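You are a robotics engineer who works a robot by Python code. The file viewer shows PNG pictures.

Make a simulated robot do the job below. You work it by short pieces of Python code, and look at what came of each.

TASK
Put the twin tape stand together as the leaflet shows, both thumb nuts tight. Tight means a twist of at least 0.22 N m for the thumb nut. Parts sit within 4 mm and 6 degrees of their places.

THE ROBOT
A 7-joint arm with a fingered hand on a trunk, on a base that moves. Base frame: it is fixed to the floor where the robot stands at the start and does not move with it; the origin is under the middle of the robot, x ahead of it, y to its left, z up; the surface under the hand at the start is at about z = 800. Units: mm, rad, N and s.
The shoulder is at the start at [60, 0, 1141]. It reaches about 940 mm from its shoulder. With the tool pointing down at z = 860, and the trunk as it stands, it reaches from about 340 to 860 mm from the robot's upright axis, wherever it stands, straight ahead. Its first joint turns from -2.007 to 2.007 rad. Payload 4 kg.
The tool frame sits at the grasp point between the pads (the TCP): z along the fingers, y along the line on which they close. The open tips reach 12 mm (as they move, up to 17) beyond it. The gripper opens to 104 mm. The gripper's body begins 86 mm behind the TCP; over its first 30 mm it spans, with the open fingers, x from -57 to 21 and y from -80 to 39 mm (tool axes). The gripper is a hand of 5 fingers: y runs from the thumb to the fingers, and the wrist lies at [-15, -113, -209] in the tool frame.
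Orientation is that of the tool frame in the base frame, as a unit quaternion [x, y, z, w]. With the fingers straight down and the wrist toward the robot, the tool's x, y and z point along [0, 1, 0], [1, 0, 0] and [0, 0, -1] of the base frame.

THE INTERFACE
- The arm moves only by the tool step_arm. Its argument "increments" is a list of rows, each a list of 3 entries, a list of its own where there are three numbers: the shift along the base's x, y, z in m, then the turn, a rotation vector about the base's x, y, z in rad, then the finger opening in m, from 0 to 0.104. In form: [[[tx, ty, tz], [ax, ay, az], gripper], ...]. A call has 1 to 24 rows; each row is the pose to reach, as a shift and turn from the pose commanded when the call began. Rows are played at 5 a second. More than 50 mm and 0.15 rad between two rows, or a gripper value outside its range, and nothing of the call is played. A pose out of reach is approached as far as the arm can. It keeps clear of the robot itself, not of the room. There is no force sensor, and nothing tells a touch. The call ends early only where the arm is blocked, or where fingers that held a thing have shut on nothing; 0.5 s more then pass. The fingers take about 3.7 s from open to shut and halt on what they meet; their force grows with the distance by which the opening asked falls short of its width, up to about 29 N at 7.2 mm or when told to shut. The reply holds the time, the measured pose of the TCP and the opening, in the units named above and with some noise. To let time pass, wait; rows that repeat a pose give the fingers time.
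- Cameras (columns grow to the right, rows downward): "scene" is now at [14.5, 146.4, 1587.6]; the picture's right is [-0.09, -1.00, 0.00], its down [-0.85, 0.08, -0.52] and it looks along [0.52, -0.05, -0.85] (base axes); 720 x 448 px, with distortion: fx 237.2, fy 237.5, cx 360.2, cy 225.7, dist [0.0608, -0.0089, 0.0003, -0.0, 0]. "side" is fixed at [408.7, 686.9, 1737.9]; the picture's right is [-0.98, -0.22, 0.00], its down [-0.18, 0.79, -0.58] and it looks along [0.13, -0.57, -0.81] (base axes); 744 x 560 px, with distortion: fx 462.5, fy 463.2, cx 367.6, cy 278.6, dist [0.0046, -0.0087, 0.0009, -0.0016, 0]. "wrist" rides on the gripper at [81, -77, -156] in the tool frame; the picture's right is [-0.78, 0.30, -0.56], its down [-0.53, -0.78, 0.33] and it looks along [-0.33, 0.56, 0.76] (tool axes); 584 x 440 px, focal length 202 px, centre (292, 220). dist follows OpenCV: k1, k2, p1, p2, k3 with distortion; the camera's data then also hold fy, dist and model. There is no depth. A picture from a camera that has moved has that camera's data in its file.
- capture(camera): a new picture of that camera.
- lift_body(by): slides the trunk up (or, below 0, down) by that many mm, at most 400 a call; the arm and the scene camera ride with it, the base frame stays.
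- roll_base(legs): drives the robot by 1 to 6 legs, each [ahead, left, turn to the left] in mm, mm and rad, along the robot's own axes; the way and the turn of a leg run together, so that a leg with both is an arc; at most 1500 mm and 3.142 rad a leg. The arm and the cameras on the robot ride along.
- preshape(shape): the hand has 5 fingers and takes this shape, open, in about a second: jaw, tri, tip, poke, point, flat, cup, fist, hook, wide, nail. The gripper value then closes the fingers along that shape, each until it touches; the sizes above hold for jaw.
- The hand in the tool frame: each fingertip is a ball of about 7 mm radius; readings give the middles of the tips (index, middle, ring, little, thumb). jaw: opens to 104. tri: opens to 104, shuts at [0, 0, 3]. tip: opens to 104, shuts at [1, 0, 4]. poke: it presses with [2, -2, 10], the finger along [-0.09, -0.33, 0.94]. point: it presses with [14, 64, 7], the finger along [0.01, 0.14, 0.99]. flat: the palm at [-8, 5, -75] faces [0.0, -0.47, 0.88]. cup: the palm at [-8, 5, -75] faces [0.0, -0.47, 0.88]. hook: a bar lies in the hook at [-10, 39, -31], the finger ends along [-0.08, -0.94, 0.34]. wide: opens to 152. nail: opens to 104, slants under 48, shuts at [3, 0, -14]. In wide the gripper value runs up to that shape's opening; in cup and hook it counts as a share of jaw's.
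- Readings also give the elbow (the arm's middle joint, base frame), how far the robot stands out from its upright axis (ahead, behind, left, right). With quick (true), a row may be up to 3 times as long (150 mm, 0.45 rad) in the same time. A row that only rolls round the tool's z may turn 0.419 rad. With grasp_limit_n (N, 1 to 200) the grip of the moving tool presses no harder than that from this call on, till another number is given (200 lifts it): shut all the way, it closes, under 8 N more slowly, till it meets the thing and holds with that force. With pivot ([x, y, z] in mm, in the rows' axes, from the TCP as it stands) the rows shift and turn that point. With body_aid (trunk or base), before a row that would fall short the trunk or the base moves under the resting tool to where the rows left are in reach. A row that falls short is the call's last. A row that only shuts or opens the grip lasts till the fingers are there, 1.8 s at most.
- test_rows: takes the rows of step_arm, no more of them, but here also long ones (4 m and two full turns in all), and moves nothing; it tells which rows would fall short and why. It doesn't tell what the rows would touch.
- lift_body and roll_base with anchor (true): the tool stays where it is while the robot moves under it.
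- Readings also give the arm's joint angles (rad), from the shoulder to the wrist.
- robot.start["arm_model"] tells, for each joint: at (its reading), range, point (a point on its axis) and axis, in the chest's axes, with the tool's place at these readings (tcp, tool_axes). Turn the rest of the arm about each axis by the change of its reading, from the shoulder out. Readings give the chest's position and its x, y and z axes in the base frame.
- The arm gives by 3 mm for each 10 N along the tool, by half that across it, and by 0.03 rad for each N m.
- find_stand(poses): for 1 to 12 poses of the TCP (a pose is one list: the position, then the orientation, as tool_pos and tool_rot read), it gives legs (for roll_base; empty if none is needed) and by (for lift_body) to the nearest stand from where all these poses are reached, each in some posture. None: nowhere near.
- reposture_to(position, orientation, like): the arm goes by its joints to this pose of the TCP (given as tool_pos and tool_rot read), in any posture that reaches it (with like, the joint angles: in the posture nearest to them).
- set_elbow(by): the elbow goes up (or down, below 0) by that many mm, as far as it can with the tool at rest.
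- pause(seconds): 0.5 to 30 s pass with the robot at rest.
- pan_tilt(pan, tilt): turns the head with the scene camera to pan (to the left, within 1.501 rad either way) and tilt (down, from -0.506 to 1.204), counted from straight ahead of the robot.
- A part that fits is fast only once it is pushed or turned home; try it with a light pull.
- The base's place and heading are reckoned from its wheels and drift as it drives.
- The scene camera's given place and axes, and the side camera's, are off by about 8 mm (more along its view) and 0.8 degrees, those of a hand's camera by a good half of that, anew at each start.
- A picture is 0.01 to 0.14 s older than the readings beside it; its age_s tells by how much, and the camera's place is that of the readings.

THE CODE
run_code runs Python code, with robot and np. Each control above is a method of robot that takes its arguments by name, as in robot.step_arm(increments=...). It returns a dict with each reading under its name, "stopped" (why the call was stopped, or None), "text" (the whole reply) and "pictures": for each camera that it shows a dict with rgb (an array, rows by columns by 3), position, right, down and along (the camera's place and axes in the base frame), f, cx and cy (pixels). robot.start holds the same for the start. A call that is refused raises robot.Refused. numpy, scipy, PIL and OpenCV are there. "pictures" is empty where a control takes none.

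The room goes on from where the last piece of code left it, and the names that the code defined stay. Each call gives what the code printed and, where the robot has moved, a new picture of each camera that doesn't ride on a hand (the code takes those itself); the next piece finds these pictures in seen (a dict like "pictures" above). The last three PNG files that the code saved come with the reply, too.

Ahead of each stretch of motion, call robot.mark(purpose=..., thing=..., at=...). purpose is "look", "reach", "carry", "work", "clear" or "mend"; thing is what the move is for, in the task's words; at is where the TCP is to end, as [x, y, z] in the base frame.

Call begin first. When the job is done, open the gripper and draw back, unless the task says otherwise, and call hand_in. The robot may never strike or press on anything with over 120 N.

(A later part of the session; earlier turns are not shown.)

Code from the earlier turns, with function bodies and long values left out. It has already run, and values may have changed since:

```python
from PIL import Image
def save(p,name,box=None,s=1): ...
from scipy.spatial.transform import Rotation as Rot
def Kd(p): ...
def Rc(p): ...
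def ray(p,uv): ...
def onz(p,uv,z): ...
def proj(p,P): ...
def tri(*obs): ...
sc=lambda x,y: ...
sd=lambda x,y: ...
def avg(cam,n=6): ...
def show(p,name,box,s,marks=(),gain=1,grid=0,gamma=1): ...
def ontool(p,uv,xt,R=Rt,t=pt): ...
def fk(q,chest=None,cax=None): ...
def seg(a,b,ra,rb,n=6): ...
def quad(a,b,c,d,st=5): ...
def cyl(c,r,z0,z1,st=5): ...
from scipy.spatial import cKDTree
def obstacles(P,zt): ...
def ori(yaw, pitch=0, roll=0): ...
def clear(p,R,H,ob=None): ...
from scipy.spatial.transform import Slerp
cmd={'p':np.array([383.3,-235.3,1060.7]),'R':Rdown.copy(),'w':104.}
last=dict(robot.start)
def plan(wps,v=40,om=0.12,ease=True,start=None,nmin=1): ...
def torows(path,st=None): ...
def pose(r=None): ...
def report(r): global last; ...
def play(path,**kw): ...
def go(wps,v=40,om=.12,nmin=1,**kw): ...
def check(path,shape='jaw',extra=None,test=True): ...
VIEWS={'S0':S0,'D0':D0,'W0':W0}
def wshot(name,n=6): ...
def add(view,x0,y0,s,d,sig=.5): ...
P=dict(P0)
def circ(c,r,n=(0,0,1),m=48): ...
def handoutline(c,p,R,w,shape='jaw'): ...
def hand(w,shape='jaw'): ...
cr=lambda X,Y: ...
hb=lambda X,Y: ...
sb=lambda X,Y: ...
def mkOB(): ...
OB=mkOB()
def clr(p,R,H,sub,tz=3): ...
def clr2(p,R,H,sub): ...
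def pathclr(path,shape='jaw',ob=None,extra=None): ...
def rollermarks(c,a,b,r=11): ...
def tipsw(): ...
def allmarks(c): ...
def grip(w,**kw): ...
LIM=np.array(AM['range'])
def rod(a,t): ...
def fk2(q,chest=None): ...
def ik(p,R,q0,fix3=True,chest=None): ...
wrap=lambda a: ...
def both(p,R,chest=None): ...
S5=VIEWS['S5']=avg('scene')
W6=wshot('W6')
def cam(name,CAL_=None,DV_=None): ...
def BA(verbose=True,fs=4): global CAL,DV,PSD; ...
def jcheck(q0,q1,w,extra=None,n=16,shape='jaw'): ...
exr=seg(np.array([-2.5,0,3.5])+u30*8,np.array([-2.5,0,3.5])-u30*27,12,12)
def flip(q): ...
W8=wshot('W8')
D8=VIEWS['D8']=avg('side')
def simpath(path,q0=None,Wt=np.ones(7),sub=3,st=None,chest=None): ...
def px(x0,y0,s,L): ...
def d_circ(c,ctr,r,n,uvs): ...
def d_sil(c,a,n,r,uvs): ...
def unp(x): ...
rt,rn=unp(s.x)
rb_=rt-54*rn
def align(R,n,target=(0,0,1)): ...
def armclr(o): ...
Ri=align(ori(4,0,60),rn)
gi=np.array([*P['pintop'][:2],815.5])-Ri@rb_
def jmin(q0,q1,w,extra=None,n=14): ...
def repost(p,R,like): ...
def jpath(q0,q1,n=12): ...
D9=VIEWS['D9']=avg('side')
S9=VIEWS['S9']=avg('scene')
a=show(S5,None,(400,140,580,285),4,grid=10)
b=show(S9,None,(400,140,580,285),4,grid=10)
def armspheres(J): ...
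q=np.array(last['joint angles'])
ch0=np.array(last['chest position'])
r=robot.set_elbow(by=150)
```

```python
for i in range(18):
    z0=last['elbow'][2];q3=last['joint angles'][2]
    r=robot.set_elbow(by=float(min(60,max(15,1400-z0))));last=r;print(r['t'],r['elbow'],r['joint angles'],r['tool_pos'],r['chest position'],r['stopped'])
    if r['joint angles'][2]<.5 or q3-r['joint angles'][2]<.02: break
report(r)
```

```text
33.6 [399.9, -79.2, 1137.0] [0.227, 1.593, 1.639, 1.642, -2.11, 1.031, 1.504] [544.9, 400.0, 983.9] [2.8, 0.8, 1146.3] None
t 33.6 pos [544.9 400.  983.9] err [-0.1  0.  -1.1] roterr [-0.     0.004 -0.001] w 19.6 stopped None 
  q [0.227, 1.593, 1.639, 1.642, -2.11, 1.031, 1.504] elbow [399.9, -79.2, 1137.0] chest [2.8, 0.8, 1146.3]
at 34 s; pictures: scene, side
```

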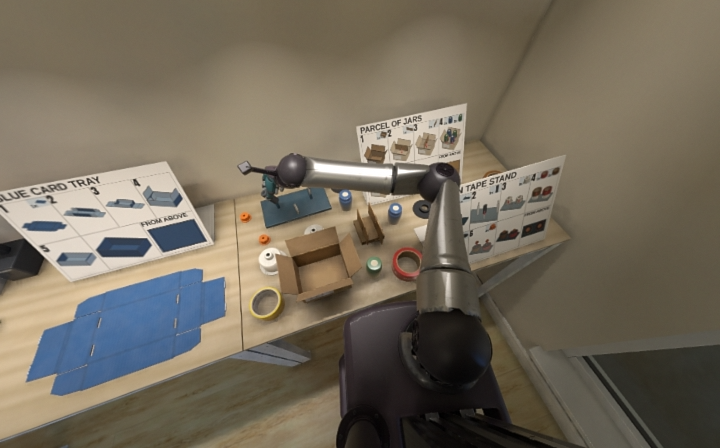

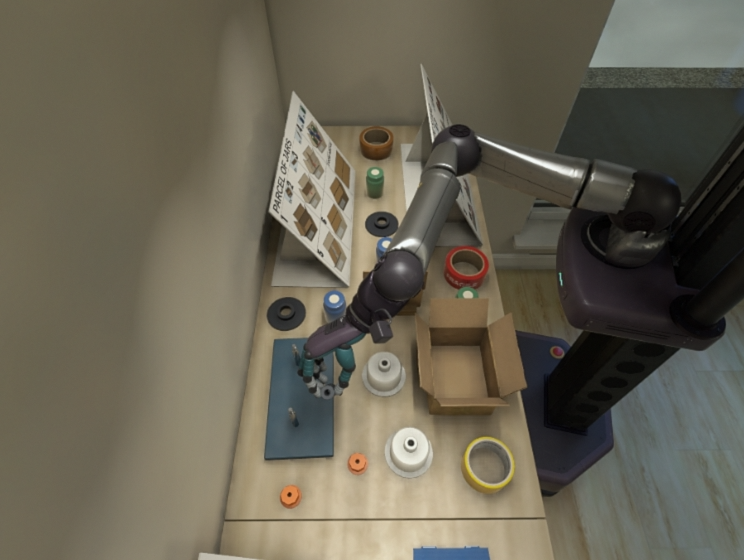

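```python
import time
allt={'all':cKDTree(np.vstack([t.data for k,t in OB.items() if k!='pin']))}
def armclr(o,ch=None,ob=None): return min(clr2(np.zeros(3),np.eye(3),armspheres(fk2(x[0],ch)[2]),ob or OB) for x in o)
t0=time.time();rng=np.random.default_rng(0);res=[]
while time.time()-t0<40:
    y1=rng.uniform(20,100);p1=rng.uniform(-35,25);r1=rng.uniform(10,60);y2=rng.uniform(5,60);p2=rng.uniform(-15,35);r2=rng.uniform(30,60)
    wps=[([560,400,1000],ori(y1,p1,r1)),([570,370,985],ori(y2,p2,r2)),(gi+[0,0,76],Ri)]
    pth=plan(wps,om=.14);o=simpath(pth+[(gi+[0,0,6],Ri,0)],sub=1)
    if o[-1][1]<.002: res.append((len(pth),np.round([y1,p1,r1,y2,p2,r2]),o[-1][0].round(2),fk2(o[-1][0])[2][3].round(),wps))
print(len(res))
good=sorted([r_ for r_ in res if r_[3][2]>1150],key=lambda r_:r_[0])
for r_ in good[:15]: print(r_[:4])
print(sorted([r_[:4] for r_ in res],key=lambda r_:-r_[3][2])[:5])
```

```text
2147
(10, array([31., 18., 49., 48., 30., 54.]), array([ 0.18,  1.32,  0.69,  1.64, -0.63, -0.48,  0.7 ]), array([ 396.,  -62., 1232.]))
(11, array([22., 14., 51., 41., 14., 59.]), array([ 0.15,  1.3 ,  0.64,  1.64, -0.65, -0.51,  0.77]), array([ 395.,  -49., 1241.]))
(14, array([27., 24., 15., 46., 21., 53.]), array([ 0.03,  1.23,  0.49,  1.64, -0.7 , -0.59,  0.97]), array([ 391.,  -10., 1265.]))
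(14, array([26., 14., 59., 42.,  4., 52.]), array([ 0.12,  1.27,  0.6 ,  1.64, -0.67, -0.53,  0.84]), array([ 394.,  -38., 1249.]))
(15, array([32., 23., 54., 50.,  9., 37.]), array([-0.  ,  1.21,  0.44,  1.64, -0.7 , -0.61,  1.02]), array([ 389.,    2., 1270.]))
(15, array([38., 25., 38., 54.,  4., 41.]), array([ 0.08,  1.25,  0.55,  1.64, -0.68, -0.56,  0.9 ]), array([ 393.,  -26., 1256.]))
(15, array([44., 23., 14., 58., 20., 42.]), array([-0.03,  1.2 ,  0.4 ,  1.64, -0.71, -0.63,  1.06]), array([ 388.,   12., 1274.]))
(15, array([25., 20., 55., 54., 14., 42.]), array([ 0.05,  1.24,  0.51,  1.64, -0.69, -0.58,  0.94]), array([ 392.,  -17., 1261.]))
(16, array([32., 23., 44., 55.,  3., 53.]), array([ 0.05,  1.24,  0.51,  1.64, -0.69, -0.58,  0.95]), array([ 392.,  -15., 1262.]))
(18, array([23., 25., 41., 46., -8., 36.]), array([ 0.06,  1.24,  0.52,  1.64, -0.69, -0.57,  0.93]), array([ 392.,  -19., 1260.]))
(20, array([23., 21., 54., 55., -7., 43.]), array([ 0.04,  1.23,  0.5 ,  1.64, -0.69, -0.58,  0.96]), array([ 392.,  -13., 1263.]))
(26, array([ 78., -31.,  55.,  51.,   2.,  44.]), array([-0.09,  1.18,  0.32,  1.64,  2.43,  0.67, -2.01]), array([ 384.,   31., 1281.]))
(26, array([ 75., -32.,  55.,  32.,  -0.,  35.]), array([-0.81,  1.28, -0.6 ,  1.64, -0.52, -1.09,  1.85]), array([ 293.,  243., 1249.]))
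(27, array([ 90., -14.,  57.,  56.,  25.,  42.]), array([-0.86,  1.31, -0.67,  1.64, -0.49, -1.12,  1.91]), array([ 283.,  257., 1236.]))
(27, array([ 74., -33.,  50.,  38.,  27.,  40.]), array([-1.06,  1.52, -0.97,  1.64, -0.33, -1.23,  2.2 ]), array([ 234.,  305., 1163.]))
[(28, array([ 91., -27.,  48.,  52.,   7.,  44.]), array([-0.35,  1.14, -0.  ,  1.64,  2.46,  0.82, -1.74]), array([ 361.,  109., 1293.])), (30, array([ 96., -27.,  49.,   6.,  -5.,  39.]), array([-0.22,  1.15,  0.16,  1.64,  2.44,  0.75, -1.87]), array([ 374.,   70., 1290.])), (27, array([ 80., -33.,  45.,  28.,  -3.,  57.]), array([-0.17,  1.16,  0.22,  1.64,  2.43,  0.72, -1.92]), array([ 378.,   56., 1288.])), (34, array([ 93., -34.,  40.,  10.,  29.,  59.]), array([-0.54,  1.16, -0.24,  1.64,  2.51,  0.93, -1.56]), array([ 338.,  165., 1286.])), (26, array([ 78., -31.,  55.,  51.,   2.,  44.]), array([-0.09,  1.18,  0.32,  1.64,  2.43,  0.67, -2.01]), array([ 384.,   31., 1281.]))]
at 34 s; pictures: none, as the robot has not moved
```

```python
print(armclr([(np.array(last['joint angles']),0)]))
def mk(x): return [(x[0:3],ori(*x[3:6])),(x[6:9],ori(*x[9:12])),(gi+[0,0,76],Ri)]
def cost(x,full=False):
    pth=plan(mk(x),om=.14,ease=False);c=0
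    P_=np.array([cmd['p']]+[p for p,_,_ in pth]);c+=len(pth)+np.linalg.norm(np.diff(P_,axis=0),axis=1).sum()/60
    info=[]
    for Wt in(np.ones(7),np.array([1,1,.6,1,1.2,1,1.2])):
        o=simpath(pth+[(gi+[0,0,6],Ri,0)],sub=2,Wt=Wt);a=armclr(o,ob=allt)[0];ez=fk2(o[-1][0])[2][3][2];m=min(np.min(np.minimum(q-LIM[:,0],LIM[:,1]-q)) for q,_ in o)
        c+=max(0,22-a)*.5+max(0,1255-ez)*.1+max(0,.15-m)*30;info.append((a,round(ez),round(m,2)))
    h=pathclr(pth,extra=exr);c+=max(0,25-h)*.5
    return (c,info,h,len(pth)) if full else c
x=np.array([545,420,1070,32,23,44,570,420,1060,55,15,50.]);cb=cost(x);t0=time.time();sg=np.array([15,15,15,5,5,5]*2)
while time.time()-t0<50:
    xn=x+sg*rng.normal(size=12)*rng.choice([.3,1]);cn=cost(xn)
    if cn<cb: x,cb=xn,cn
xb=x.round();print(xb,cost(xb,True))
pth=plan(mk(xb),om=.13);o=simpath(pth)
for (q,e),(p,R,_) in zip(o,pth): print(p.round(),q.round(2),fk2(q)[2][3].round(),armclr([(q,e)]),clr2(p,R,hand(20),OB))
check(pth,extra=exr)
```

```text
(13.6, 'twin')
[ 537.  407. 1106.   22.   27.   35.  612.  398. 1121.   63.   42.   34.] (np.float64(26.3745947934023), [(22.8, 1248, np.float64(0.33)), (25.4, 1215, np.float64(0.33))], 31.3, 15)
[ 543.  401. 1004.] [ 0.24  1.58  1.66  1.68 -2.15  1.03  1.55] [ 402.  -81. 1145.] (17.9, 'twin') (102.3, 'postLtop')
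[ 539.  404. 1041.] [ 0.25  1.55  1.69  1.74 -2.23  1.04  1.62] [ 401.  -86. 1155.] (27.1, 'twin') (135.6, 'postLtop')
[ 537.  406. 1078.] [ 0.26  1.52  1.73  1.8  -2.33  1.05  1.7 ] [ 399.  -91. 1163.] (34.1, 'twin') (inf, 'rflap')
[ 537.  407. 1102.] [ 0.28  1.53  1.74  1.85 -2.48  1.06  1.79] [ 399.  -94. 1161.] (31.7, 'twin') (inf, 'rflap')
[ 540.  407. 1110.] [ 0.31  1.56  1.74  1.86 -2.53  0.95  1.76] [ 395. -108. 1150.] (23.3, 'twin') (inf, 'rflap')
[ 556.  406. 1114.] [ 0.36  1.57  1.73  1.8  -2.46  0.74  1.62] [ 389. -123. 1148.] (24.9, 'twin') (131.7, 'wall')
[ 578.  404. 1118.] [ 0.39  1.53  1.68  1.7  -2.3   0.5   1.45] [ 385. -133. 1159.] (37.8, 'twin') (107.0, 'wall')
[ 599.  402. 1120.] [ 0.4   1.39  1.51  1.57 -1.97  0.18  1.22] [ 379. -133. 1208.] (85.8, 'twin') (83.4, 'wall')
[ 611.  399. 1121.] [ 0.27  1.06  1.03  1.46 -1.81 -0.34  1.4 ] [ 356.  -80. 1318.] (inf, 'rflap') (67.2, 'wall')
[ 612.  395. 1118.] [ 0.27  1.06  1.02  1.46 -1.8  -0.34  1.45] [ 355.  -80. 1319.] (inf, 'rflap') (66.8, 'wall')
[ 611.  389. 1104.] [ 0.31  1.09  1.08  1.51 -1.69 -0.23  1.38] [ 358.  -94. 1307.] (inf, 'rflap') (70.9, 'wall')
[ 610.  381. 1079.] [ 0.34  1.15  1.12  1.56 -1.31 -0.14  1.03] [ 363. -107. 1289.] (inf, 'rflap') (75.6, 'wall')
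[ 606.  371. 1046.] [ 0.28  1.07  0.94  1.61 -1.02 -0.26  0.94] [ 358.  -84. 1313.] (inf, 'rflap') (82.9, 'wall')
[ 600.  360. 1010.] [ 0.23  1.06  0.83  1.65 -0.85 -0.33  0.9 ] [ 359.  -69. 1318.] (inf, 'rflap') (86.9, 'postRtop')
[593. 350. 975.] [ 0.19  1.07  0.74  1.69 -0.73 -0.39  0.88] [ 363.  -58. 1314.] (100.6, 'fflap') (53.2, 'postRtop')
[586. 342. 947.] [ 0.17  1.09  0.69  1.71 -0.65 -0.43  0.86] [ 368.  -52. 1308.] (78.1, 'fflap') (32.4, 'postRtop')
[582. 338. 933.] [ 0.16  1.11  0.66  1.72 -0.62 -0.45  0.86] [ 371.  -49. 1303.] (67.2, 'fflap') (29.0, 'postRtop')
17 rows; clearance {'postRtop': (31.3, 16), 'pin': (13.8, 16)}
every row is in reach
fingertips at the last pose, as now bent (base frame): [[599.0, 346.0, 936.0], [599.0, 337.0, 922.0], [596.0, 325.0, 910.0], [598.0, 305.0, 905.0], [567.0, 339.0, 932.0]]
at 34 s; pictures: scene, side
```

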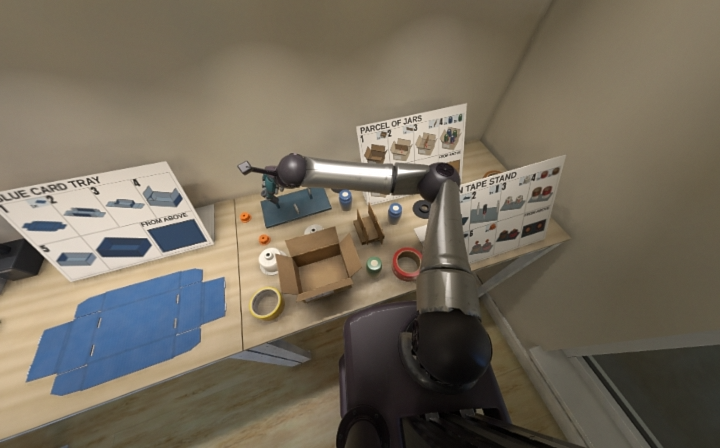

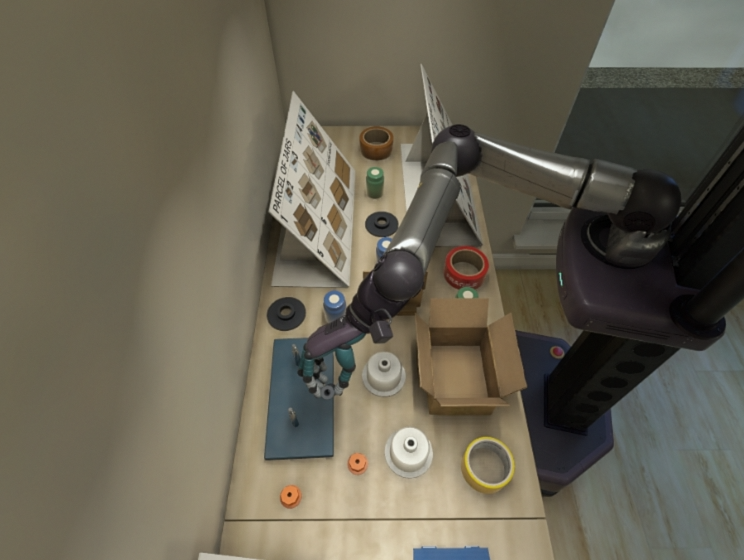

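```python
r=robot.lift_body(by=120);cmd['p']=cmd['p']+[0,0,120];report(r)
def cost(x,full=False):
    pth=plan(mk(x),om=.14,ease=False);c=0
    P_=np.array([cmd['p']]+[p for p,_,_ in pth]);c+=len(pth)+np.linalg.norm(np.diff(P_,axis=0),axis=1).sum()/40
    info=[]
    for Wt in(np.ones(7),np.array([1,1,.6,1,1.2,1,1.2])):
        o=simpath(pth+[(gi+[0,0,6],Ri,0)],sub=2,Wt=Wt);a=armclr(o[:-1],ob=allt)[0];ez=fk2(o[-1][0])[2][3][2];m=min(np.min(np.minimum(q-LIM[:,0],LIM[:,1]-q)) for q,_ in o)
        c+=max(0,55-a)*.5+max(0,1230-ez)*.1+max(0,.15-m)*30;info.append((a,round(ez),round(m,2)))
    h=pathclr(pth,extra=exr);c+=max(0,25-h)*.5
    return (c,info,h,len(pth)) if full else c
x=np.array([565,400,1080,32,23,44,585,380,1030,55,25,50.]);cb=cost(x);t0=time.time()
while time.time()-t0<45:
    xn=x+sg*rng.normal(size=12)*rng.choice([.3,1]);cn=cost(xn)
    if cn<cb: x,cb=xn,cn
xb=x.round();print(xb,cost(xb,True))
def table(pth):
    o=simpath(pth)
    for (q,e),(p,R,w_) in zip(o,pth): print(p.round(),q.round(2),fk2(q)[2][3].round(),armclr([(q,e)]),clr2(p,R,hand(max(w_,20)),OB))
pth=plan(mk(xb),om=.13);table(pth)
print('direct');table(plan([(gi+[0,0,76],Ri),(gi+[0,0,6],Ri)],om=.13))
```

```text
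t 35.5 pos [ 544.8  400.4 1103.5] err [-0.2  0.4 -1.5] roterr [-0.     0.004 -0.001] w 19.7 stopped None 
  q [0.225, 1.585, 1.637, 1.641, -2.105, 1.028, 1.506] elbow [403.1, -79.1, 1256.8] chest [2.7, 1.4, 1264.5]
[ 554.  393. 1083.   38.   26.   44.  599.  377. 1055.   45.   21.   52.] (np.float64(18.95387331495678), [(56.1, 1237, np.float64(0.44)), (49.4, 1211, np.float64(0.45))], 31.3, 9)
[ 545.  400. 1104.] [ 0.26  1.62  1.63  1.67 -2.15  0.97  1.51] [ 400.  -88. 1249.] (inf, 'rflap') (137.4, 'wall')
[ 546.  399. 1101.] [ 0.32  1.69  1.62  1.72 -2.25  0.84  1.51] [ 392. -108. 1224.] (inf, 'rflap') (136.6, 'wall')
[ 549.  397. 1095.] [ 0.38  1.77  1.61  1.74 -2.35  0.7   1.49] [ 380. -126. 1195.] (70.9, 'twin') (134.2, 'wall')
[ 552.  394. 1087.] [ 0.43  1.86  1.59  1.73 -2.44  0.54  1.45] [ 366. -139. 1164.] (52.5, 'twin') (130.8, 'wall')
[ 565.  390. 1077.] [ 0.45  1.8   1.49  1.64 -2.24  0.3   1.33] [ 369. -146. 1187.] (67.5, 'twin') (116.2, 'wall')
[ 595.  380. 1062.] [ 0.24  1.34  0.9   1.43 -1.84 -0.32  1.52] [ 393.  -80. 1345.] (inf, 'rflap') (84.0, 'wall')
[ 599.  371. 1040.] [ 0.25  1.39  0.9   1.42 -1.82 -0.31  1.52] [ 395.  -85. 1329.] (inf, 'rflap') (83.3, 'wall')
[ 597.  361. 1012.] [ 0.37  1.57  1.08  1.48 -1.36 -0.11  0.91] [ 388. -125. 1266.] (inf, 'rflap') (88.0, 'postRtop')
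[593. 350. 976.] [ 0.26  1.46  0.83  1.53 -0.93 -0.34  0.74] [ 398.  -88. 1305.] (inf, 'rflap') (53.5, 'postRtop')
[586. 342. 947.] [ 0.21  1.46  0.74  1.55 -0.75 -0.45  0.68] [ 402.  -72. 1305.] (81.4, 'fflap') (32.0, 'postRtop')
[582. 338. 933.] [ 0.19  1.47  0.7   1.56 -0.68 -0.49  0.65] [ 403.  -66. 1301.] (67.2, 'fflap') (29.0, 'postRtop')
direct
[ 551.  390. 1089.] [ 0.27  1.64  1.62  1.66 -2.15  0.97  1.52] [ 398.  -93. 1242.] (inf, 'rflap') (133.7, 'wall')
[ 562.  372. 1057.] [ 0.36  1.74  1.58  1.69 -2.25  0.85  1.55] [ 385. -120. 1205.] (78.6, 'twin') (127.6, 'wall')
[ 571.  356. 1023.] [ 0.44  1.86  1.54  1.68 -2.35  0.73  1.57] [ 366. -140. 1165.] (53.6, 'twin') (110.6, 'postRtop')
[578. 345. 986.] [ 0.5   1.99  1.51  1.65 -2.45  0.6   1.58] [ 343. -153. 1123.] (27.2, 'twin') (72.1, 'postRtop')
[582. 339. 948.] [ 0.55  2.12  1.48  1.59 -2.54  0.46  1.58] [ 316. -155. 1081.] (20.8, 'twin') (37.6, 'postRtop')
[582. 338. 909.] [ 0.56  2.21  1.46  1.51 -2.59  0.35  1.57] [ 299. -148. 1055.] (20.2, 'twin') (17.0, 'postRtop')
[582. 338. 878.] [ 0.55  2.26  1.44  1.45 -2.62  0.29  1.55] [ 293. -140. 1043.] (20.4, 'twin') (5.5, 'pin')
[582. 338. 863.] [ 0.54  2.28  1.44  1.41 -2.63  0.26  1.54] [ 290. -136. 1037.] (20.9, 'twin') (4.0, 'pin')
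at 36 s; pictures: scene, side
```

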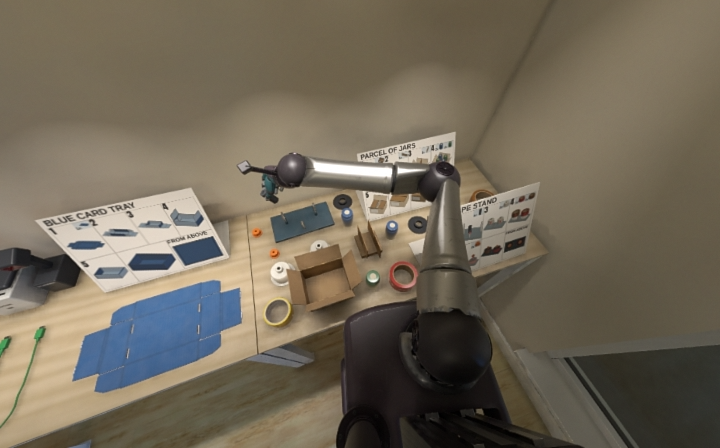

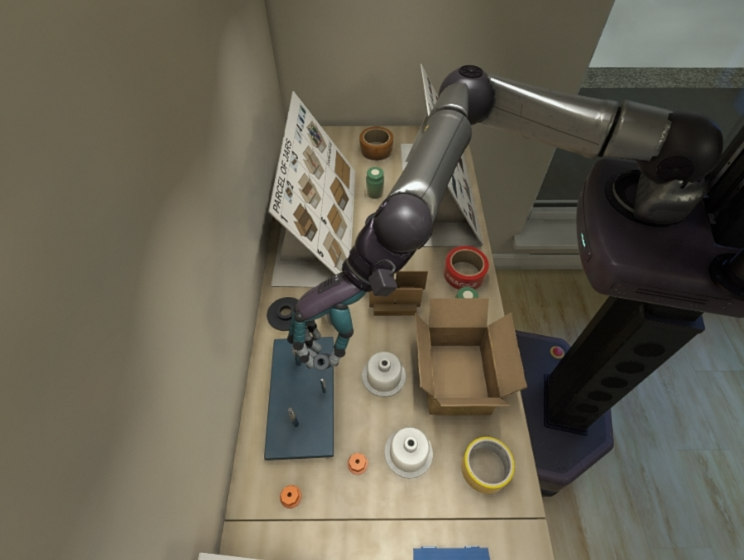

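```python
robot.mark(purpose='carry',thing='guide roller onto the front pin',at=gi.round().tolist())
pth=plan([([560,395,1090],ori(38,22,42)),([602,380,1060],ori(50,22,50))],om=.12);table(pth)
play(pth)
pth=plan([(gi+[0,0,76],Ri)],om=.13);table(pth+[(gi+[0,0,6],Ri,20)])
```

```text
[ 545.  400. 1105.] [ 0.25  1.61  1.64  1.66 -2.13  0.97  1.49] [ 400.  -87. 1251.] (inf, 'rflap') (137.0, 'wall')
[ 547.  399. 1103.] [ 0.31  1.66  1.63  1.69 -2.19  0.86  1.46] [ 394. -103. 1232.] (inf, 'rflap') (134.9, 'wall')
[ 550.  398. 1099.] [ 0.35  1.72  1.62  1.7  -2.23  0.73  1.41] [ 387. -118. 1212.] (inf, 'rflap') (130.8, 'wall')
[ 555.  397. 1095.] [ 0.39  1.78  1.6   1.69 -2.25  0.59  1.34] [ 378. -130. 1193.] (70.7, 'twin') (125.5, 'wall')
[ 561.  395. 1089.] [ 0.42  1.8   1.56  1.65 -2.17  0.43  1.23] [ 373. -139. 1187.] (68.2, 'twin') (118.4, 'wall')
[ 576.  389. 1078.] [ 0.41  1.67  1.41  1.53 -1.49  0.21  0.7 ] [ 382. -137. 1231.] (inf, 'rflap') (101.8, 'wall')
[ 593.  383. 1066.] [ 0.4   1.88  1.62  1.39 -1.24  0.44  0.23] [ 369. -128. 1158.] (41.6, 'twin') (83.3, 'wall')
[ 602.  380. 1060.] [ 0.37  1.95  1.7   1.31 -1.16  0.53  0.08] [ 365. -118. 1137.] (26.5, 'twin') (73.4, 'wall')
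t 38.0 pos [ 602.   377.9 1059.4] err [ 0.  -2.1 -0.6] roterr [0.    0.004 0.004] w 19.7 stopped None 
  q [0.374, 1.944, 1.698, 1.311, -1.152, 0.529, 0.073] elbow [361.5, -116.6, 1141.4] chest [2.2, 0.7, 1267.2]
[ 600.  376. 1046.] [ 0.4   1.94  1.64  1.35 -1.2   0.45  0.16] [ 362. -127. 1141.] (29.1, 'twin') (78.5, 'wall')
[ 596.  367. 1019.] [ 0.45  1.89  1.48  1.42 -1.3   0.28  0.39] [ 361. -142. 1156.] (32.2, 'twin') (87.7, 'wall')
[591. 358. 992.] [ 0.38  1.62  1.08  1.47 -1.32 -0.11  0.81] [ 386. -128. 1249.] (90.0, 'twin') (72.0, 'postRtop')
[587. 349. 965.] [ 0.28  1.5   0.85  1.52 -0.94 -0.33  0.7 ] [ 397.  -94. 1291.] (100.7, 'fflap') (46.2, 'postRtop')
[584. 342. 944.] [ 0.23  1.49  0.76  1.54 -0.75 -0.44  0.64] [ 401.  -78. 1296.] (78.1, 'fflap') (31.5, 'postRtop')
[582. 338. 933.] [ 0.21  1.49  0.73  1.55 -0.68 -0.48  0.61] [ 403.  -72. 1296.] (67.2, 'fflap') (29.0, 'postRtop')
[582. 338. 863.] [ 0.2   1.68  0.72  1.4  -0.82 -0.49  0.65] [ 403.  -67. 1230.] (25.4, 'fflap') (4.0, 'pin')
at 38 s; pictures: scene, side
```

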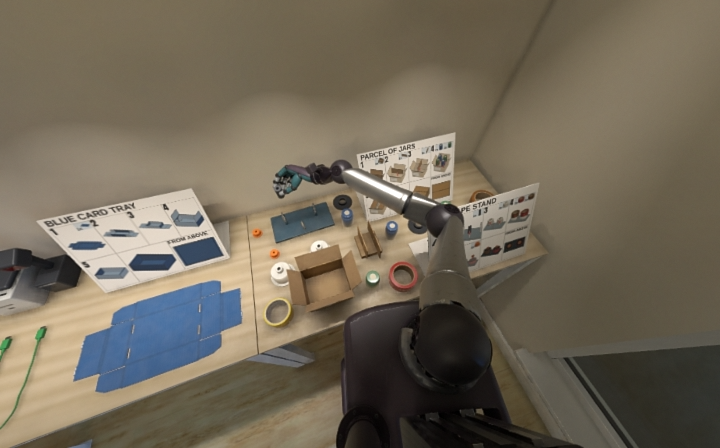

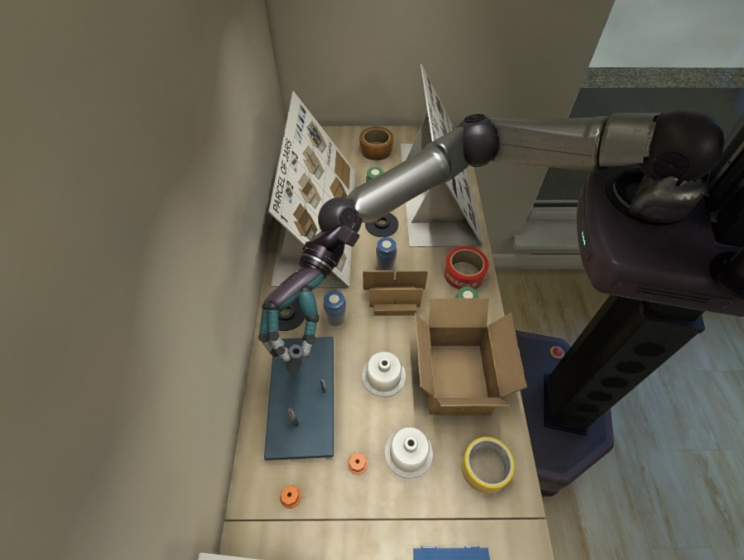

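```python
pm=(cmd['p']+gi+[0,0,76])/2;Rm=Slerp([0,1],Rot.from_matrix([cmd['R'],Ri]))(.5).as_matrix()
for dz in(-10,0,15,30):
    for dyaw in(-10,-5,0,5,10):
        pth=plan([(pm+[0,0,dz],Rot.from_euler('z',dyaw,degrees=True).as_matrix()@Rm),(gi+[0,0,76],Ri)],om=.12,v=30);out=[]
        for sb_ in(1,2,5):
            o=simpath(pth+[(gi+[0,0,6],Ri,20)],sub=sb_);out.append((armclr(o[:-1])[0],round(fk2(o[-1][0])[2][3][2])))
        print(dz,dyaw,out,o[-1][0].round(2))
```

```text
-10 -10 [(32.0, 1230), (32.1, 1243), (32.0, 1230)] [ 0.2   1.68  0.72  1.4  -0.82 -0.49  0.65]
-10 -5 [(29.8, 1243), (29.9, 1231), (29.8, 1227)] [ 0.2   1.69  0.73  1.4  -0.82 -0.48  0.63]
-10 0 [(25.1, 1229), (25.2, 1230), (25.1, 1226)] [ 0.21  1.69  0.74  1.4  -0.82 -0.48  0.62]
-10 5 [(13.2, 1234), (13.3, 1227), (13.3, 1225)] [ 0.21  1.69  0.74  1.4  -0.82 -0.47  0.62]
-10 10 [(7.0, 1226), (7.0, 1226), (7.0, 1225)] [ 0.21  1.69  0.75  1.4  -0.82 -0.47  0.61]
0 -10 [(32.5, 1234), (32.6, 1233), (32.5, 1232)] [ 0.19  1.67  0.71  1.4  -0.82 -0.5   0.66]
0 -5 [(31.2, 1233), (31.3, 1232), (31.2, 1231)] [ 0.19  1.68  0.72  1.4  -0.82 -0.49  0.65]
0 0 [(29.2, 1237), (29.3, 1231), (29.2, 1229)] [ 0.2   1.68  0.73  1.4  -0.82 -0.49  0.64]
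0 5 [(18.5, 1263), (18.7, 1236), (18.6, 1227)] [ 0.2   1.69  0.73  1.4  -0.82 -0.48  0.63]
0 10 [(8.9, 1255), (8.9, 1232), (8.9, 1226)] [ 0.21  1.69  0.74  1.4  -0.82 -0.48  0.62]
15 -10 [(34.5, 1240), (34.6, 1245), (34.5, 1236)] [ 0.17  1.66  0.69  1.4  -0.82 -0.51  0.69]
15 -5 [(33.5, 1240), (33.6, 1245), (33.5, 1235)] [ 0.18  1.66  0.7   1.4  -0.82 -0.51  0.68]
15 0 [(31.1, 1255), (31.2, 1238), (31.1, 1233)] [ 0.19  1.67  0.71  1.4  -0.82 -0.5   0.66]
15 5 [(25.8, 1233), (26.0, 1232), (25.9, 1230)] [ 0.19  1.68  0.72  1.4  -0.82 -0.49  0.65]
15 10 [(15.6, 1230), (15.7, 1229), (15.6, 1229)] [ 0.2   1.68  0.72  1.4  -0.82 -0.49  0.64]
30 -10 [(35.2, 1240), (35.2, 1239), (35.2, 1239)] [ 0.16  1.65  0.67  1.4  -0.82 -0.52  0.71]
30 -5 [(34.7, 1240), (34.8, 1239), (34.7, 1238)] [ 0.17  1.65  0.68  1.4  -0.82 -0.52  0.7 ]
30 0 [(33.7, 1240), (33.8, 1239), (33.7, 1237)] [ 0.17  1.66  0.68  1.4  -0.82 -0.51  0.69]
30 5 [(31.1, 1226), (30.9, 1237), (31.1, 1234)] [ 0.18  1.67  0.7   1.4  -0.82 -0.5   0.67]
30 10 [(21.9, 1264), (21.8, 1239), (21.9, 1232)] [ 0.19  1.67  0.71  1.4  -0.82 -0.5   0.66]
at 38 s; pictures: none, as the robot has not moved
```

```python
pth=plan([(pm+[0,0,20],Rot.from_euler('z',-7,degrees=True).as_matrix()@Rm),(gi+[0,0,72],Ri)],om=.12,v=30)
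play(pth)
W10=wshot('W10');c=cam('W10');D10=VIEWS['D10']=avg('side');cd=cam('D10');S10=VIEWS['S10']=avg('scene');cs=cam('S10')
p_,R_=pose();T=p_+R_@rt;B=p_+R_@rb_;print(T,B,P['pintop'])
show(W10,'a.png',(240,220,360,340),8,[allmarks(c)]+rollermarks(c,T,B,11.3),grid=10,gamma=.6)
show(D10,'b.png',(290,335,360,405),14,[allmarks(cd)]+rollermarks(cd,T,B,11.3),grid=10,gamma=.7)
show(S10,'c.png',(270,185,340,255),12,[allmarks(cs)]+rollermarks(cs,T,B,11.3),grid=10,gamma=.7)
```

```text
t 40.1 pos [582.1 337.5 926.5] err [ 0.18  -0.824 -2.205] roterr [ 0.    -0.    -0.004] w 19.5 stopped None 
  q [0.194, 1.48, 0.7, 1.553, -0.688, -0.503, 0.648] elbow [400.4, -69.6, 1299.3] chest [3.4, 0.8, 1265.9]
[583.817 342.016 939.298] [583.843 342.035 885.298] [583.626 342.851 875.085]
at 40 s; pictures: scene, side, a.png, b.png, c.png
```

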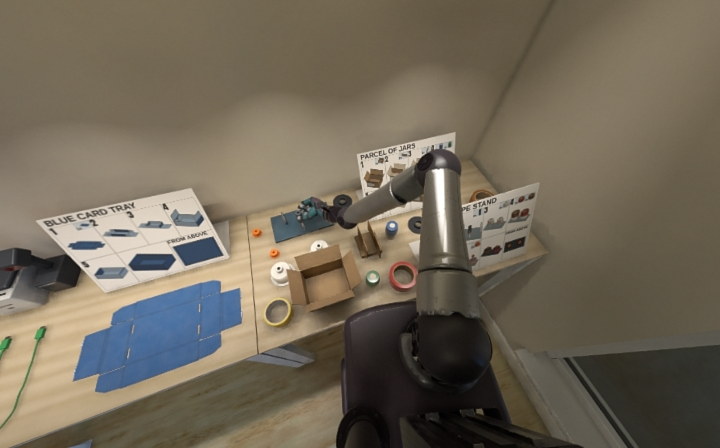

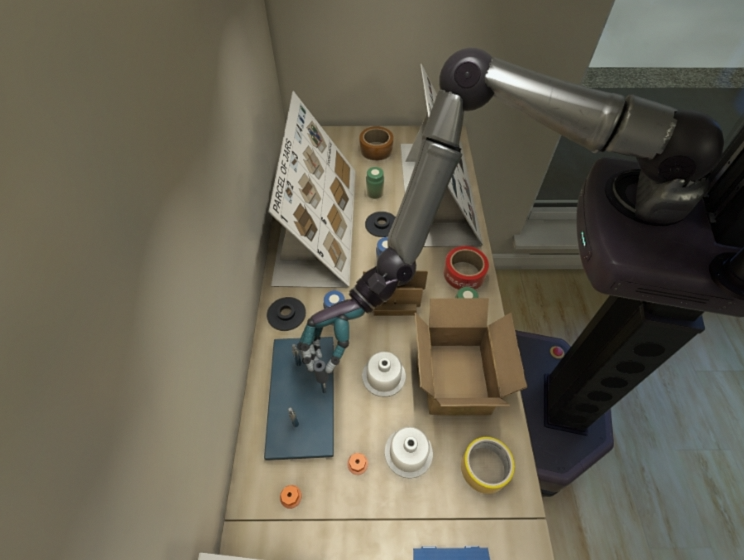

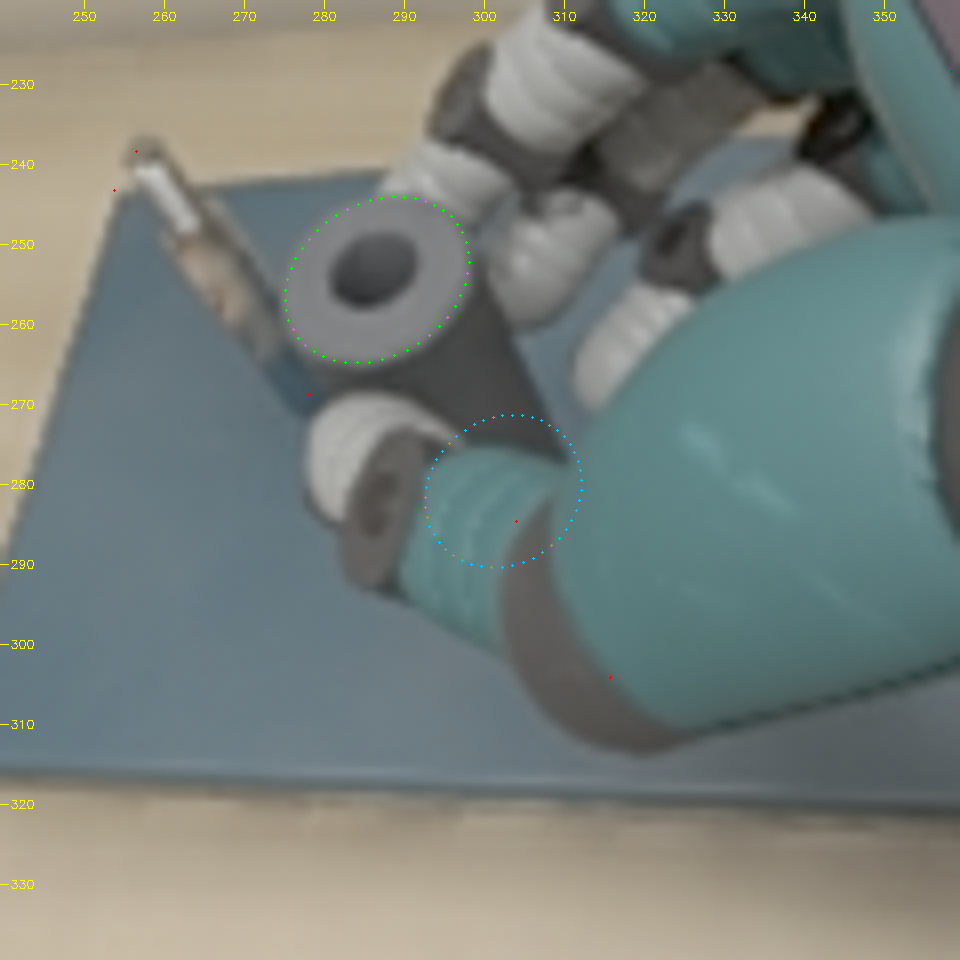

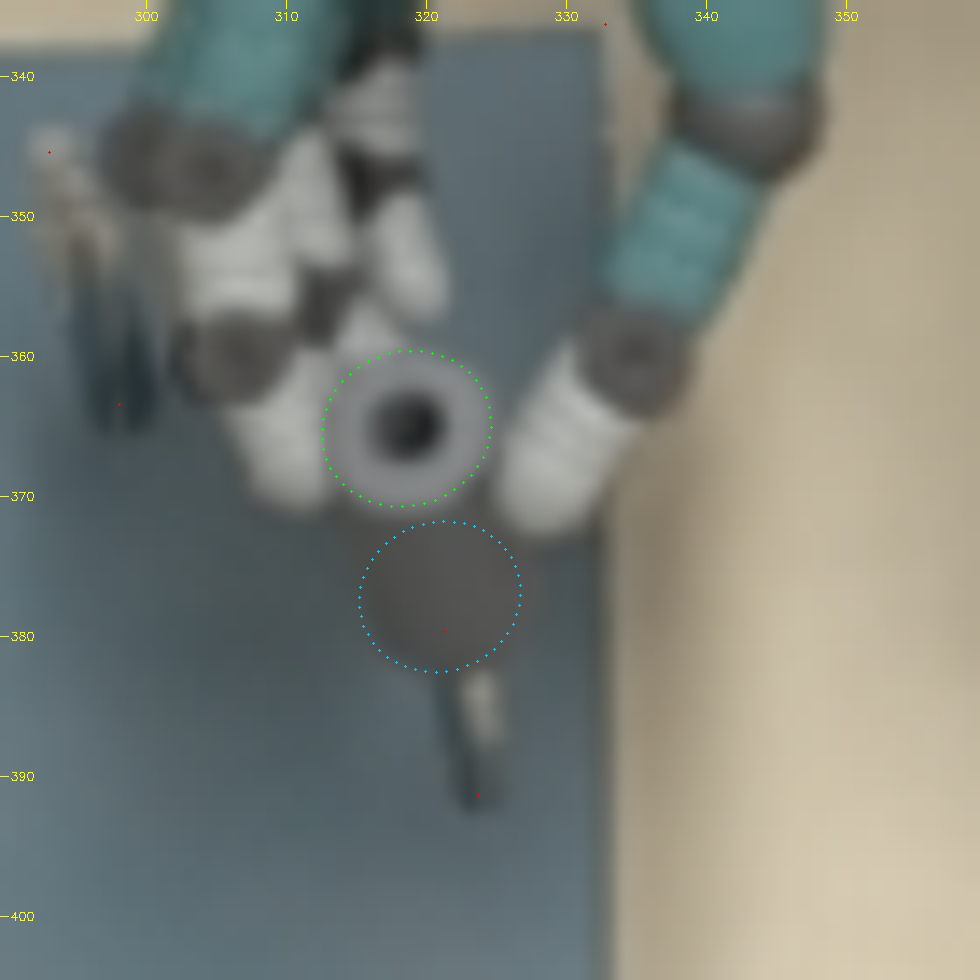

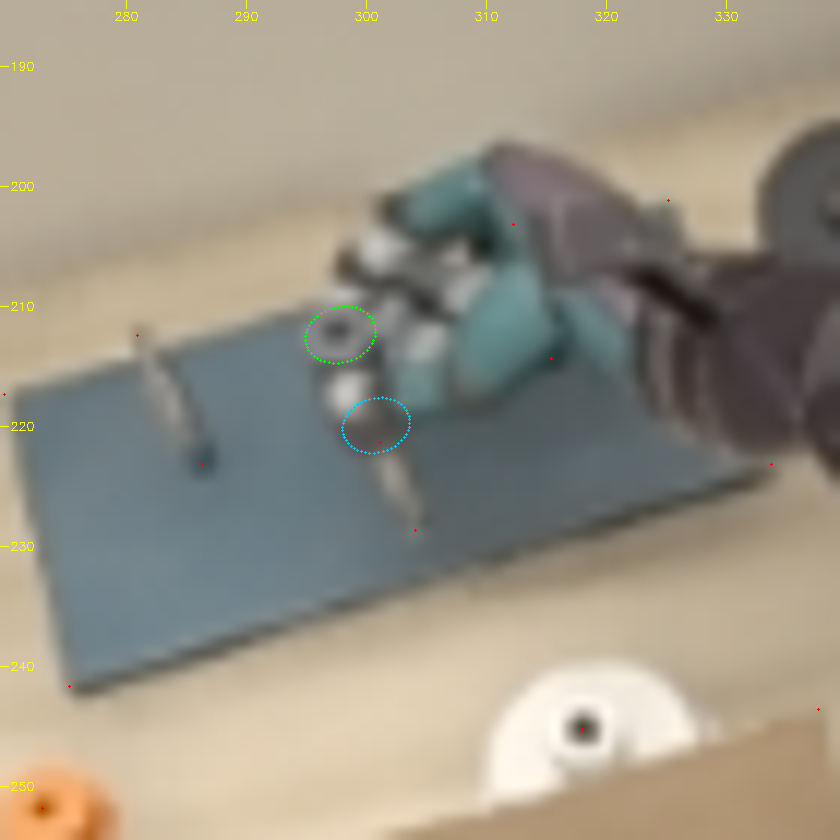

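```python
go([(cmd['p']+[-.2,0,-22],Ri)],v=7)
W11=wshot('W11',4);c=cam('W11');D11=VIEWS['D11']=avg('side',4);cd=cam('D11');print(last['fingertips'])
p_,R_=pose();T=p_+R_@rt;B=p_+R_@rb_;print(T,B)
show(W11,'a.png',(240,220,360,340),6,[allmarks(c)]+rollermarks(c,T,B,11.3),grid=10,gamma=.6)
show(D11,'b.png',(285,335,360,405),10,[allmarks(cd)]+rollermarks(cd,T,B,11.3),grid=10,gamma=.7)
```

```text
t 41.5 pos [582.1 337.6 906.3] err [ 0.38  -0.724 -0.405] roterr [ 0.001 -0.001 -0.002] w 19.1 stopped None 
  q [0.187, 1.539, 0.695, 1.508, -0.726, -0.508, 0.653] elbow [404.1, -65.1, 1277.5] chest [3.4, 0.9, 1265.9]
[[6.0, 17.8, 3.4], [-10.7, 16.7, 3.8], [-26.5, 11.8, 0.9], [-42.6, 13.0, -12.4], [1.4, -14.6, 2.1]]
[583.803 342.11  919.102] [583.864 342.165 865.102]
at 42 s; pictures: scene, side, a.png, b.png
```

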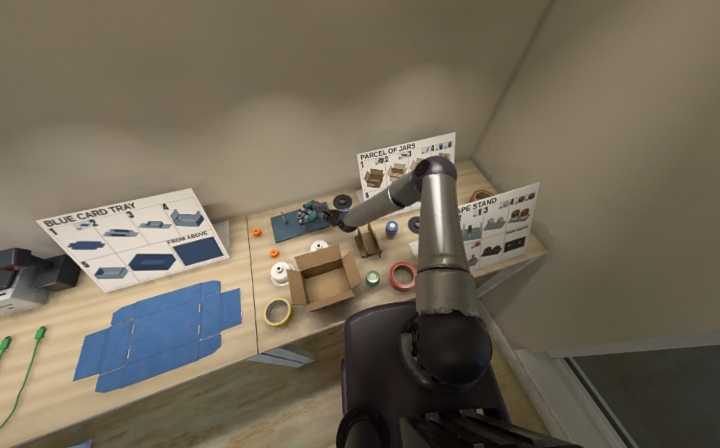

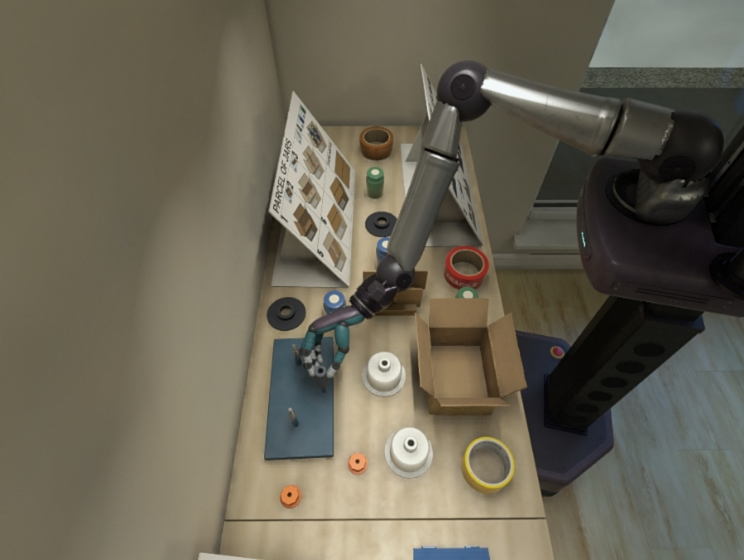

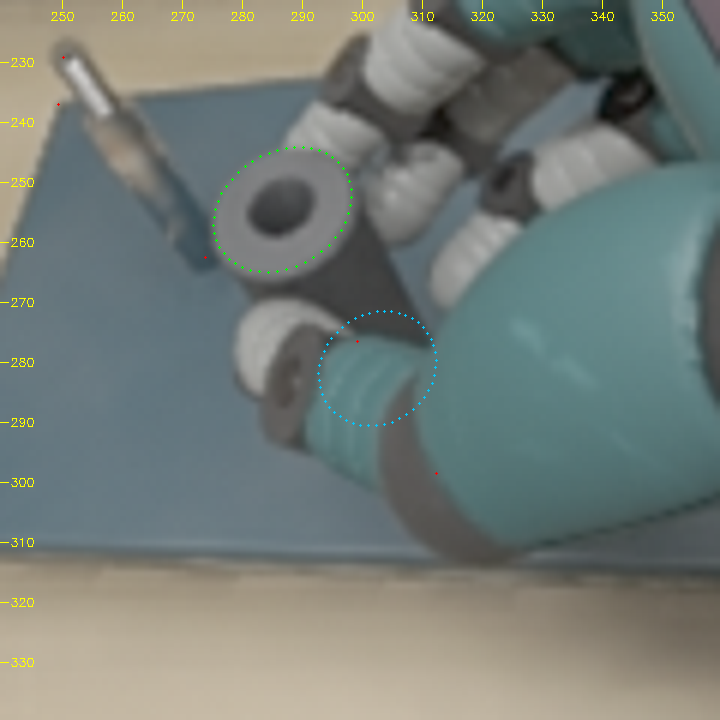

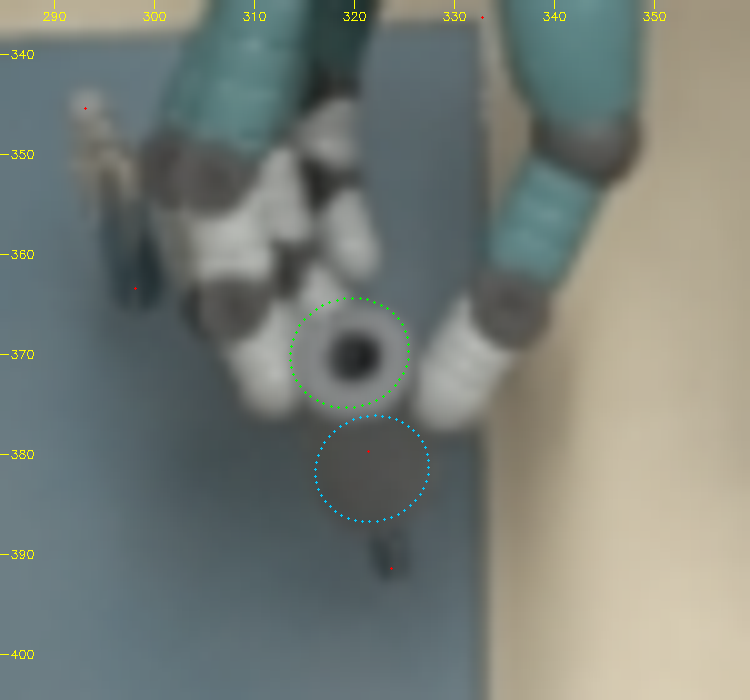

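```python
go([(cmd['p']+[0,0,-47],Ri)],v=14)
robot.mark(purpose='clear',thing='guide roller',at=(cmd['p']+[0,0,50]).round().tolist())
grip(33)
W12=wshot('W12',4);c=cam('W12')
show(W12,'a.png',(200,170,380,340),5,[allmarks(c)]+rollermarks(c,P['pinbot']+[0,0,54],P['pinbot'],11.3),grid=10,gamma=.6)
HUB=[(66.3,13),(66.3,6),(52,13),(52,34),(47,37),(3,37),(3,47)]
def revmarks(c,base,prof,n=(0,0,1)): return [proj(c,circ(np.array(base)+h*np.array(n),r_,n,72)) for h,r_ in prof]
show(W6,'b.png',(240,300,410,440),6,revmarks(cam('W6'),[*P['hub1'][:2],800],HUB),grid=10,gamma=.7)
show(W8,'c.png',(170,330,400,440),5,revmarks(cam('W8'),[*P['hub1'][:2],800],HUB)+revmarks(cam('W8'),[*P['hub2'][:2],800],HUB),grid=10,gamma=.7)
OB['pin']=cKDTree(cyl(P['pintop'],11.3,815,872,3))
for h,po in(('hub2','postRtop'),('hub1','postLtop')):
    ob={k:v for k,v in OB.items() if k not in(h,po)}
    for yw in range(40,131,15):
        R=ori(yw);print(h,yw,clr2(np.array([*P[h][:2],838])-R@[-4,0,3.5],R,hand(90),ob),clr2(np.array([*P[po][:2],853])-R@[-4,0,3.5],R,hand(86),ob),*both([*P[h][:2],840],R),*both([*P[po][:2],856],R))
```

```text
t 43.0 pos [582.1 338.4 858.3] err [ 0.38   0.076 -1.405] roterr [-0.001  0.001 -0.003] w 18.7 stopped None 
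  q [0.176, 1.662, 0.689, 1.403, -0.819, -0.515, 0.681] elbow [402.5, -60.5, 1234.7] chest [3.4, 0.9, 1265.9]
t 44.0 pos [582.  338.3 858.1] err [ 0.28  -0.024 -1.605] roterr [-0.002 -0.001 -0.004] w 31.3 stopped None 
  q [0.176, 1.662, 0.688, 1.403, -0.817, -0.517, 0.679] elbow [402.5, -60.5, 1234.7] chest [3.3, 0.9, 1265.9]
  tips [[5.9, 24.2, 3.8], [-11.1, 23.8, 3.3], [-27.3, 23.8, 0.9], [-43.5, 26.1, -11.8], [-0.1, -23.7, 3.0]]
hub2 40 (2.7, 'fflap') (21.9, 'wall') [-0.52  1.19  0.    1.79  2.92  0.49 -3.08] [-0.23 -0.49  0.06] 0.0 [-0.38  1.35  0.    1.13  1.38  0.19 -1.63] [-1.76 -0.19  1.51] 0.0
hub2 55 (7.5, 'fflap') (22.9, 'wall') [-0.45  1.2   0.    1.74  2.46  0.48 -2.94] [-0.68 -0.48  0.21] 0.0 [-0.34  1.39  0.    1.04  1.16  0.39 -1.65] [-1.98 -0.39  1.49] 0.0
hub2 70 (15.0, 'fflap') (27.4, 'plate') [-0.4   1.22  0.    1.67  1.99  0.5  -2.75] [-1.15 -0.5   0.39] 0.0 [-0.31  1.44  0.    0.91  0.99  0.6  -1.7 ] [-2.15 -0.6   1.44] 0.0
hub2 85 (24.5, 'fflap') (27.4, 'plate') [-0.37  1.24  0.    1.58  1.57  0.57 -2.58] [-1.58 -0.57  0.56] 0.0 [-0.29  1.52  0.    0.72  0.85  0.84 -1.77] [-2.29 -0.84  1.38] 0.0
hub2 100 (35.4, 'fflap') (27.4, 'plate') [-0.36  1.27  0.    1.47  1.23  0.68 -2.48] [-1.92 -0.68  0.66] 0.0 [-0.28  1.65  0.    0.43  0.73  1.1  -1.82] [-2.41 -1.1   1.32] 0.0
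hub2 115 (35.2, 'fflap') (21.5, 'wall') [-0.36  1.3   0.    1.35  0.97  0.82 -2.45] [-2.17 -0.82  0.7 ] 0.0 [-0.29  1.81  0.    0.1   0.64  1.38 -1.89] [-2.5  -1.38  1.25] 0.041
hub2 130 (30.1, 'fflap') (-4.9, 'wall') [-0.38  1.35  0.    1.23  0.77  0.96 -2.47] [-2.37 -0.96  0.67] 0.0 [-0.31  1.82  0.    0.05  0.58  1.53 -2.06] [-2.57 -1.53  1.08] 0.112
hub1 40 (4.6, 'lflap') (27.4, 'plate') [-0.93  1.22  0.    1.66 -2.77  0.39  2.98] [ 0.37 -0.39 -0.16] 0.0 [-0.61  1.42  0.    0.97  0.45  0.12 -0.51] [-2.7  -0.12  2.63] 0.0
hub1 55 (5.9, 'lflap') (19.9, 'pin') [-0.86  1.22  0.    1.65  2.98  0.38 -3.07] [-0.16 -0.38  0.07] 0.0 [-0.56  1.44  0.    0.9   0.91  0.3  -1.21] [-2.23 -0.3   1.93] 0.0
hub1 70 (7.3, 'lflap') (16.3, 'pin') [-0.8   1.23  0.    1.61  2.43  0.39 -2.81] [-0.71 -0.39  0.33] 0.0 [-0.52  1.5   0.    0.78  0.9   0.52 -1.42] [-2.24 -0.52  1.72] 0.0
hub1 85 (10.7, 'fflap') (20.2, 'pin') [-0.75  1.25  0.    1.54  1.91  0.44 -2.57] [-1.24 -0.44  0.57] 0.0 [-0.5   1.59  0.    0.58  0.81  0.76 -1.53] [-2.33 -0.76  1.61] 0.0
hub1 100 (15.2, 'fflap') (27.3, 'plate') [-0.71  1.28  0.    1.44  1.48  0.55 -2.39] [-1.66 -0.55  0.75] 0.0 [-0.48  1.79  0.    0.15  0.7   1.1  -1.56] [-2.44 -1.1   1.58] 0.0
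hub1 115 (19.6, 'fflap') (27.4, 'plate') [-0.7   1.31  0.    1.33  1.16  0.69 -2.31] [-1.98 -0.69  0.83] 0.0 [-0.48  1.92  0.   -0.13  0.64  1.36 -1.66] [-2.5  -1.36  1.48] 0.07
hub1 130 (28.6, 'fflap') (5.0, 'wall') [-0.7   1.36  0.    1.19  0.93  0.85 -2.3 ] [-2.21 -0.85  0.84] 0.0 [-0.49  1.91  0.   -0.14  0.6   1.51 -1.85] [-2.54 -1.51  1.29] 0.138
at 44 s; pictures: scene, side, a.png, b.png, c.png
```

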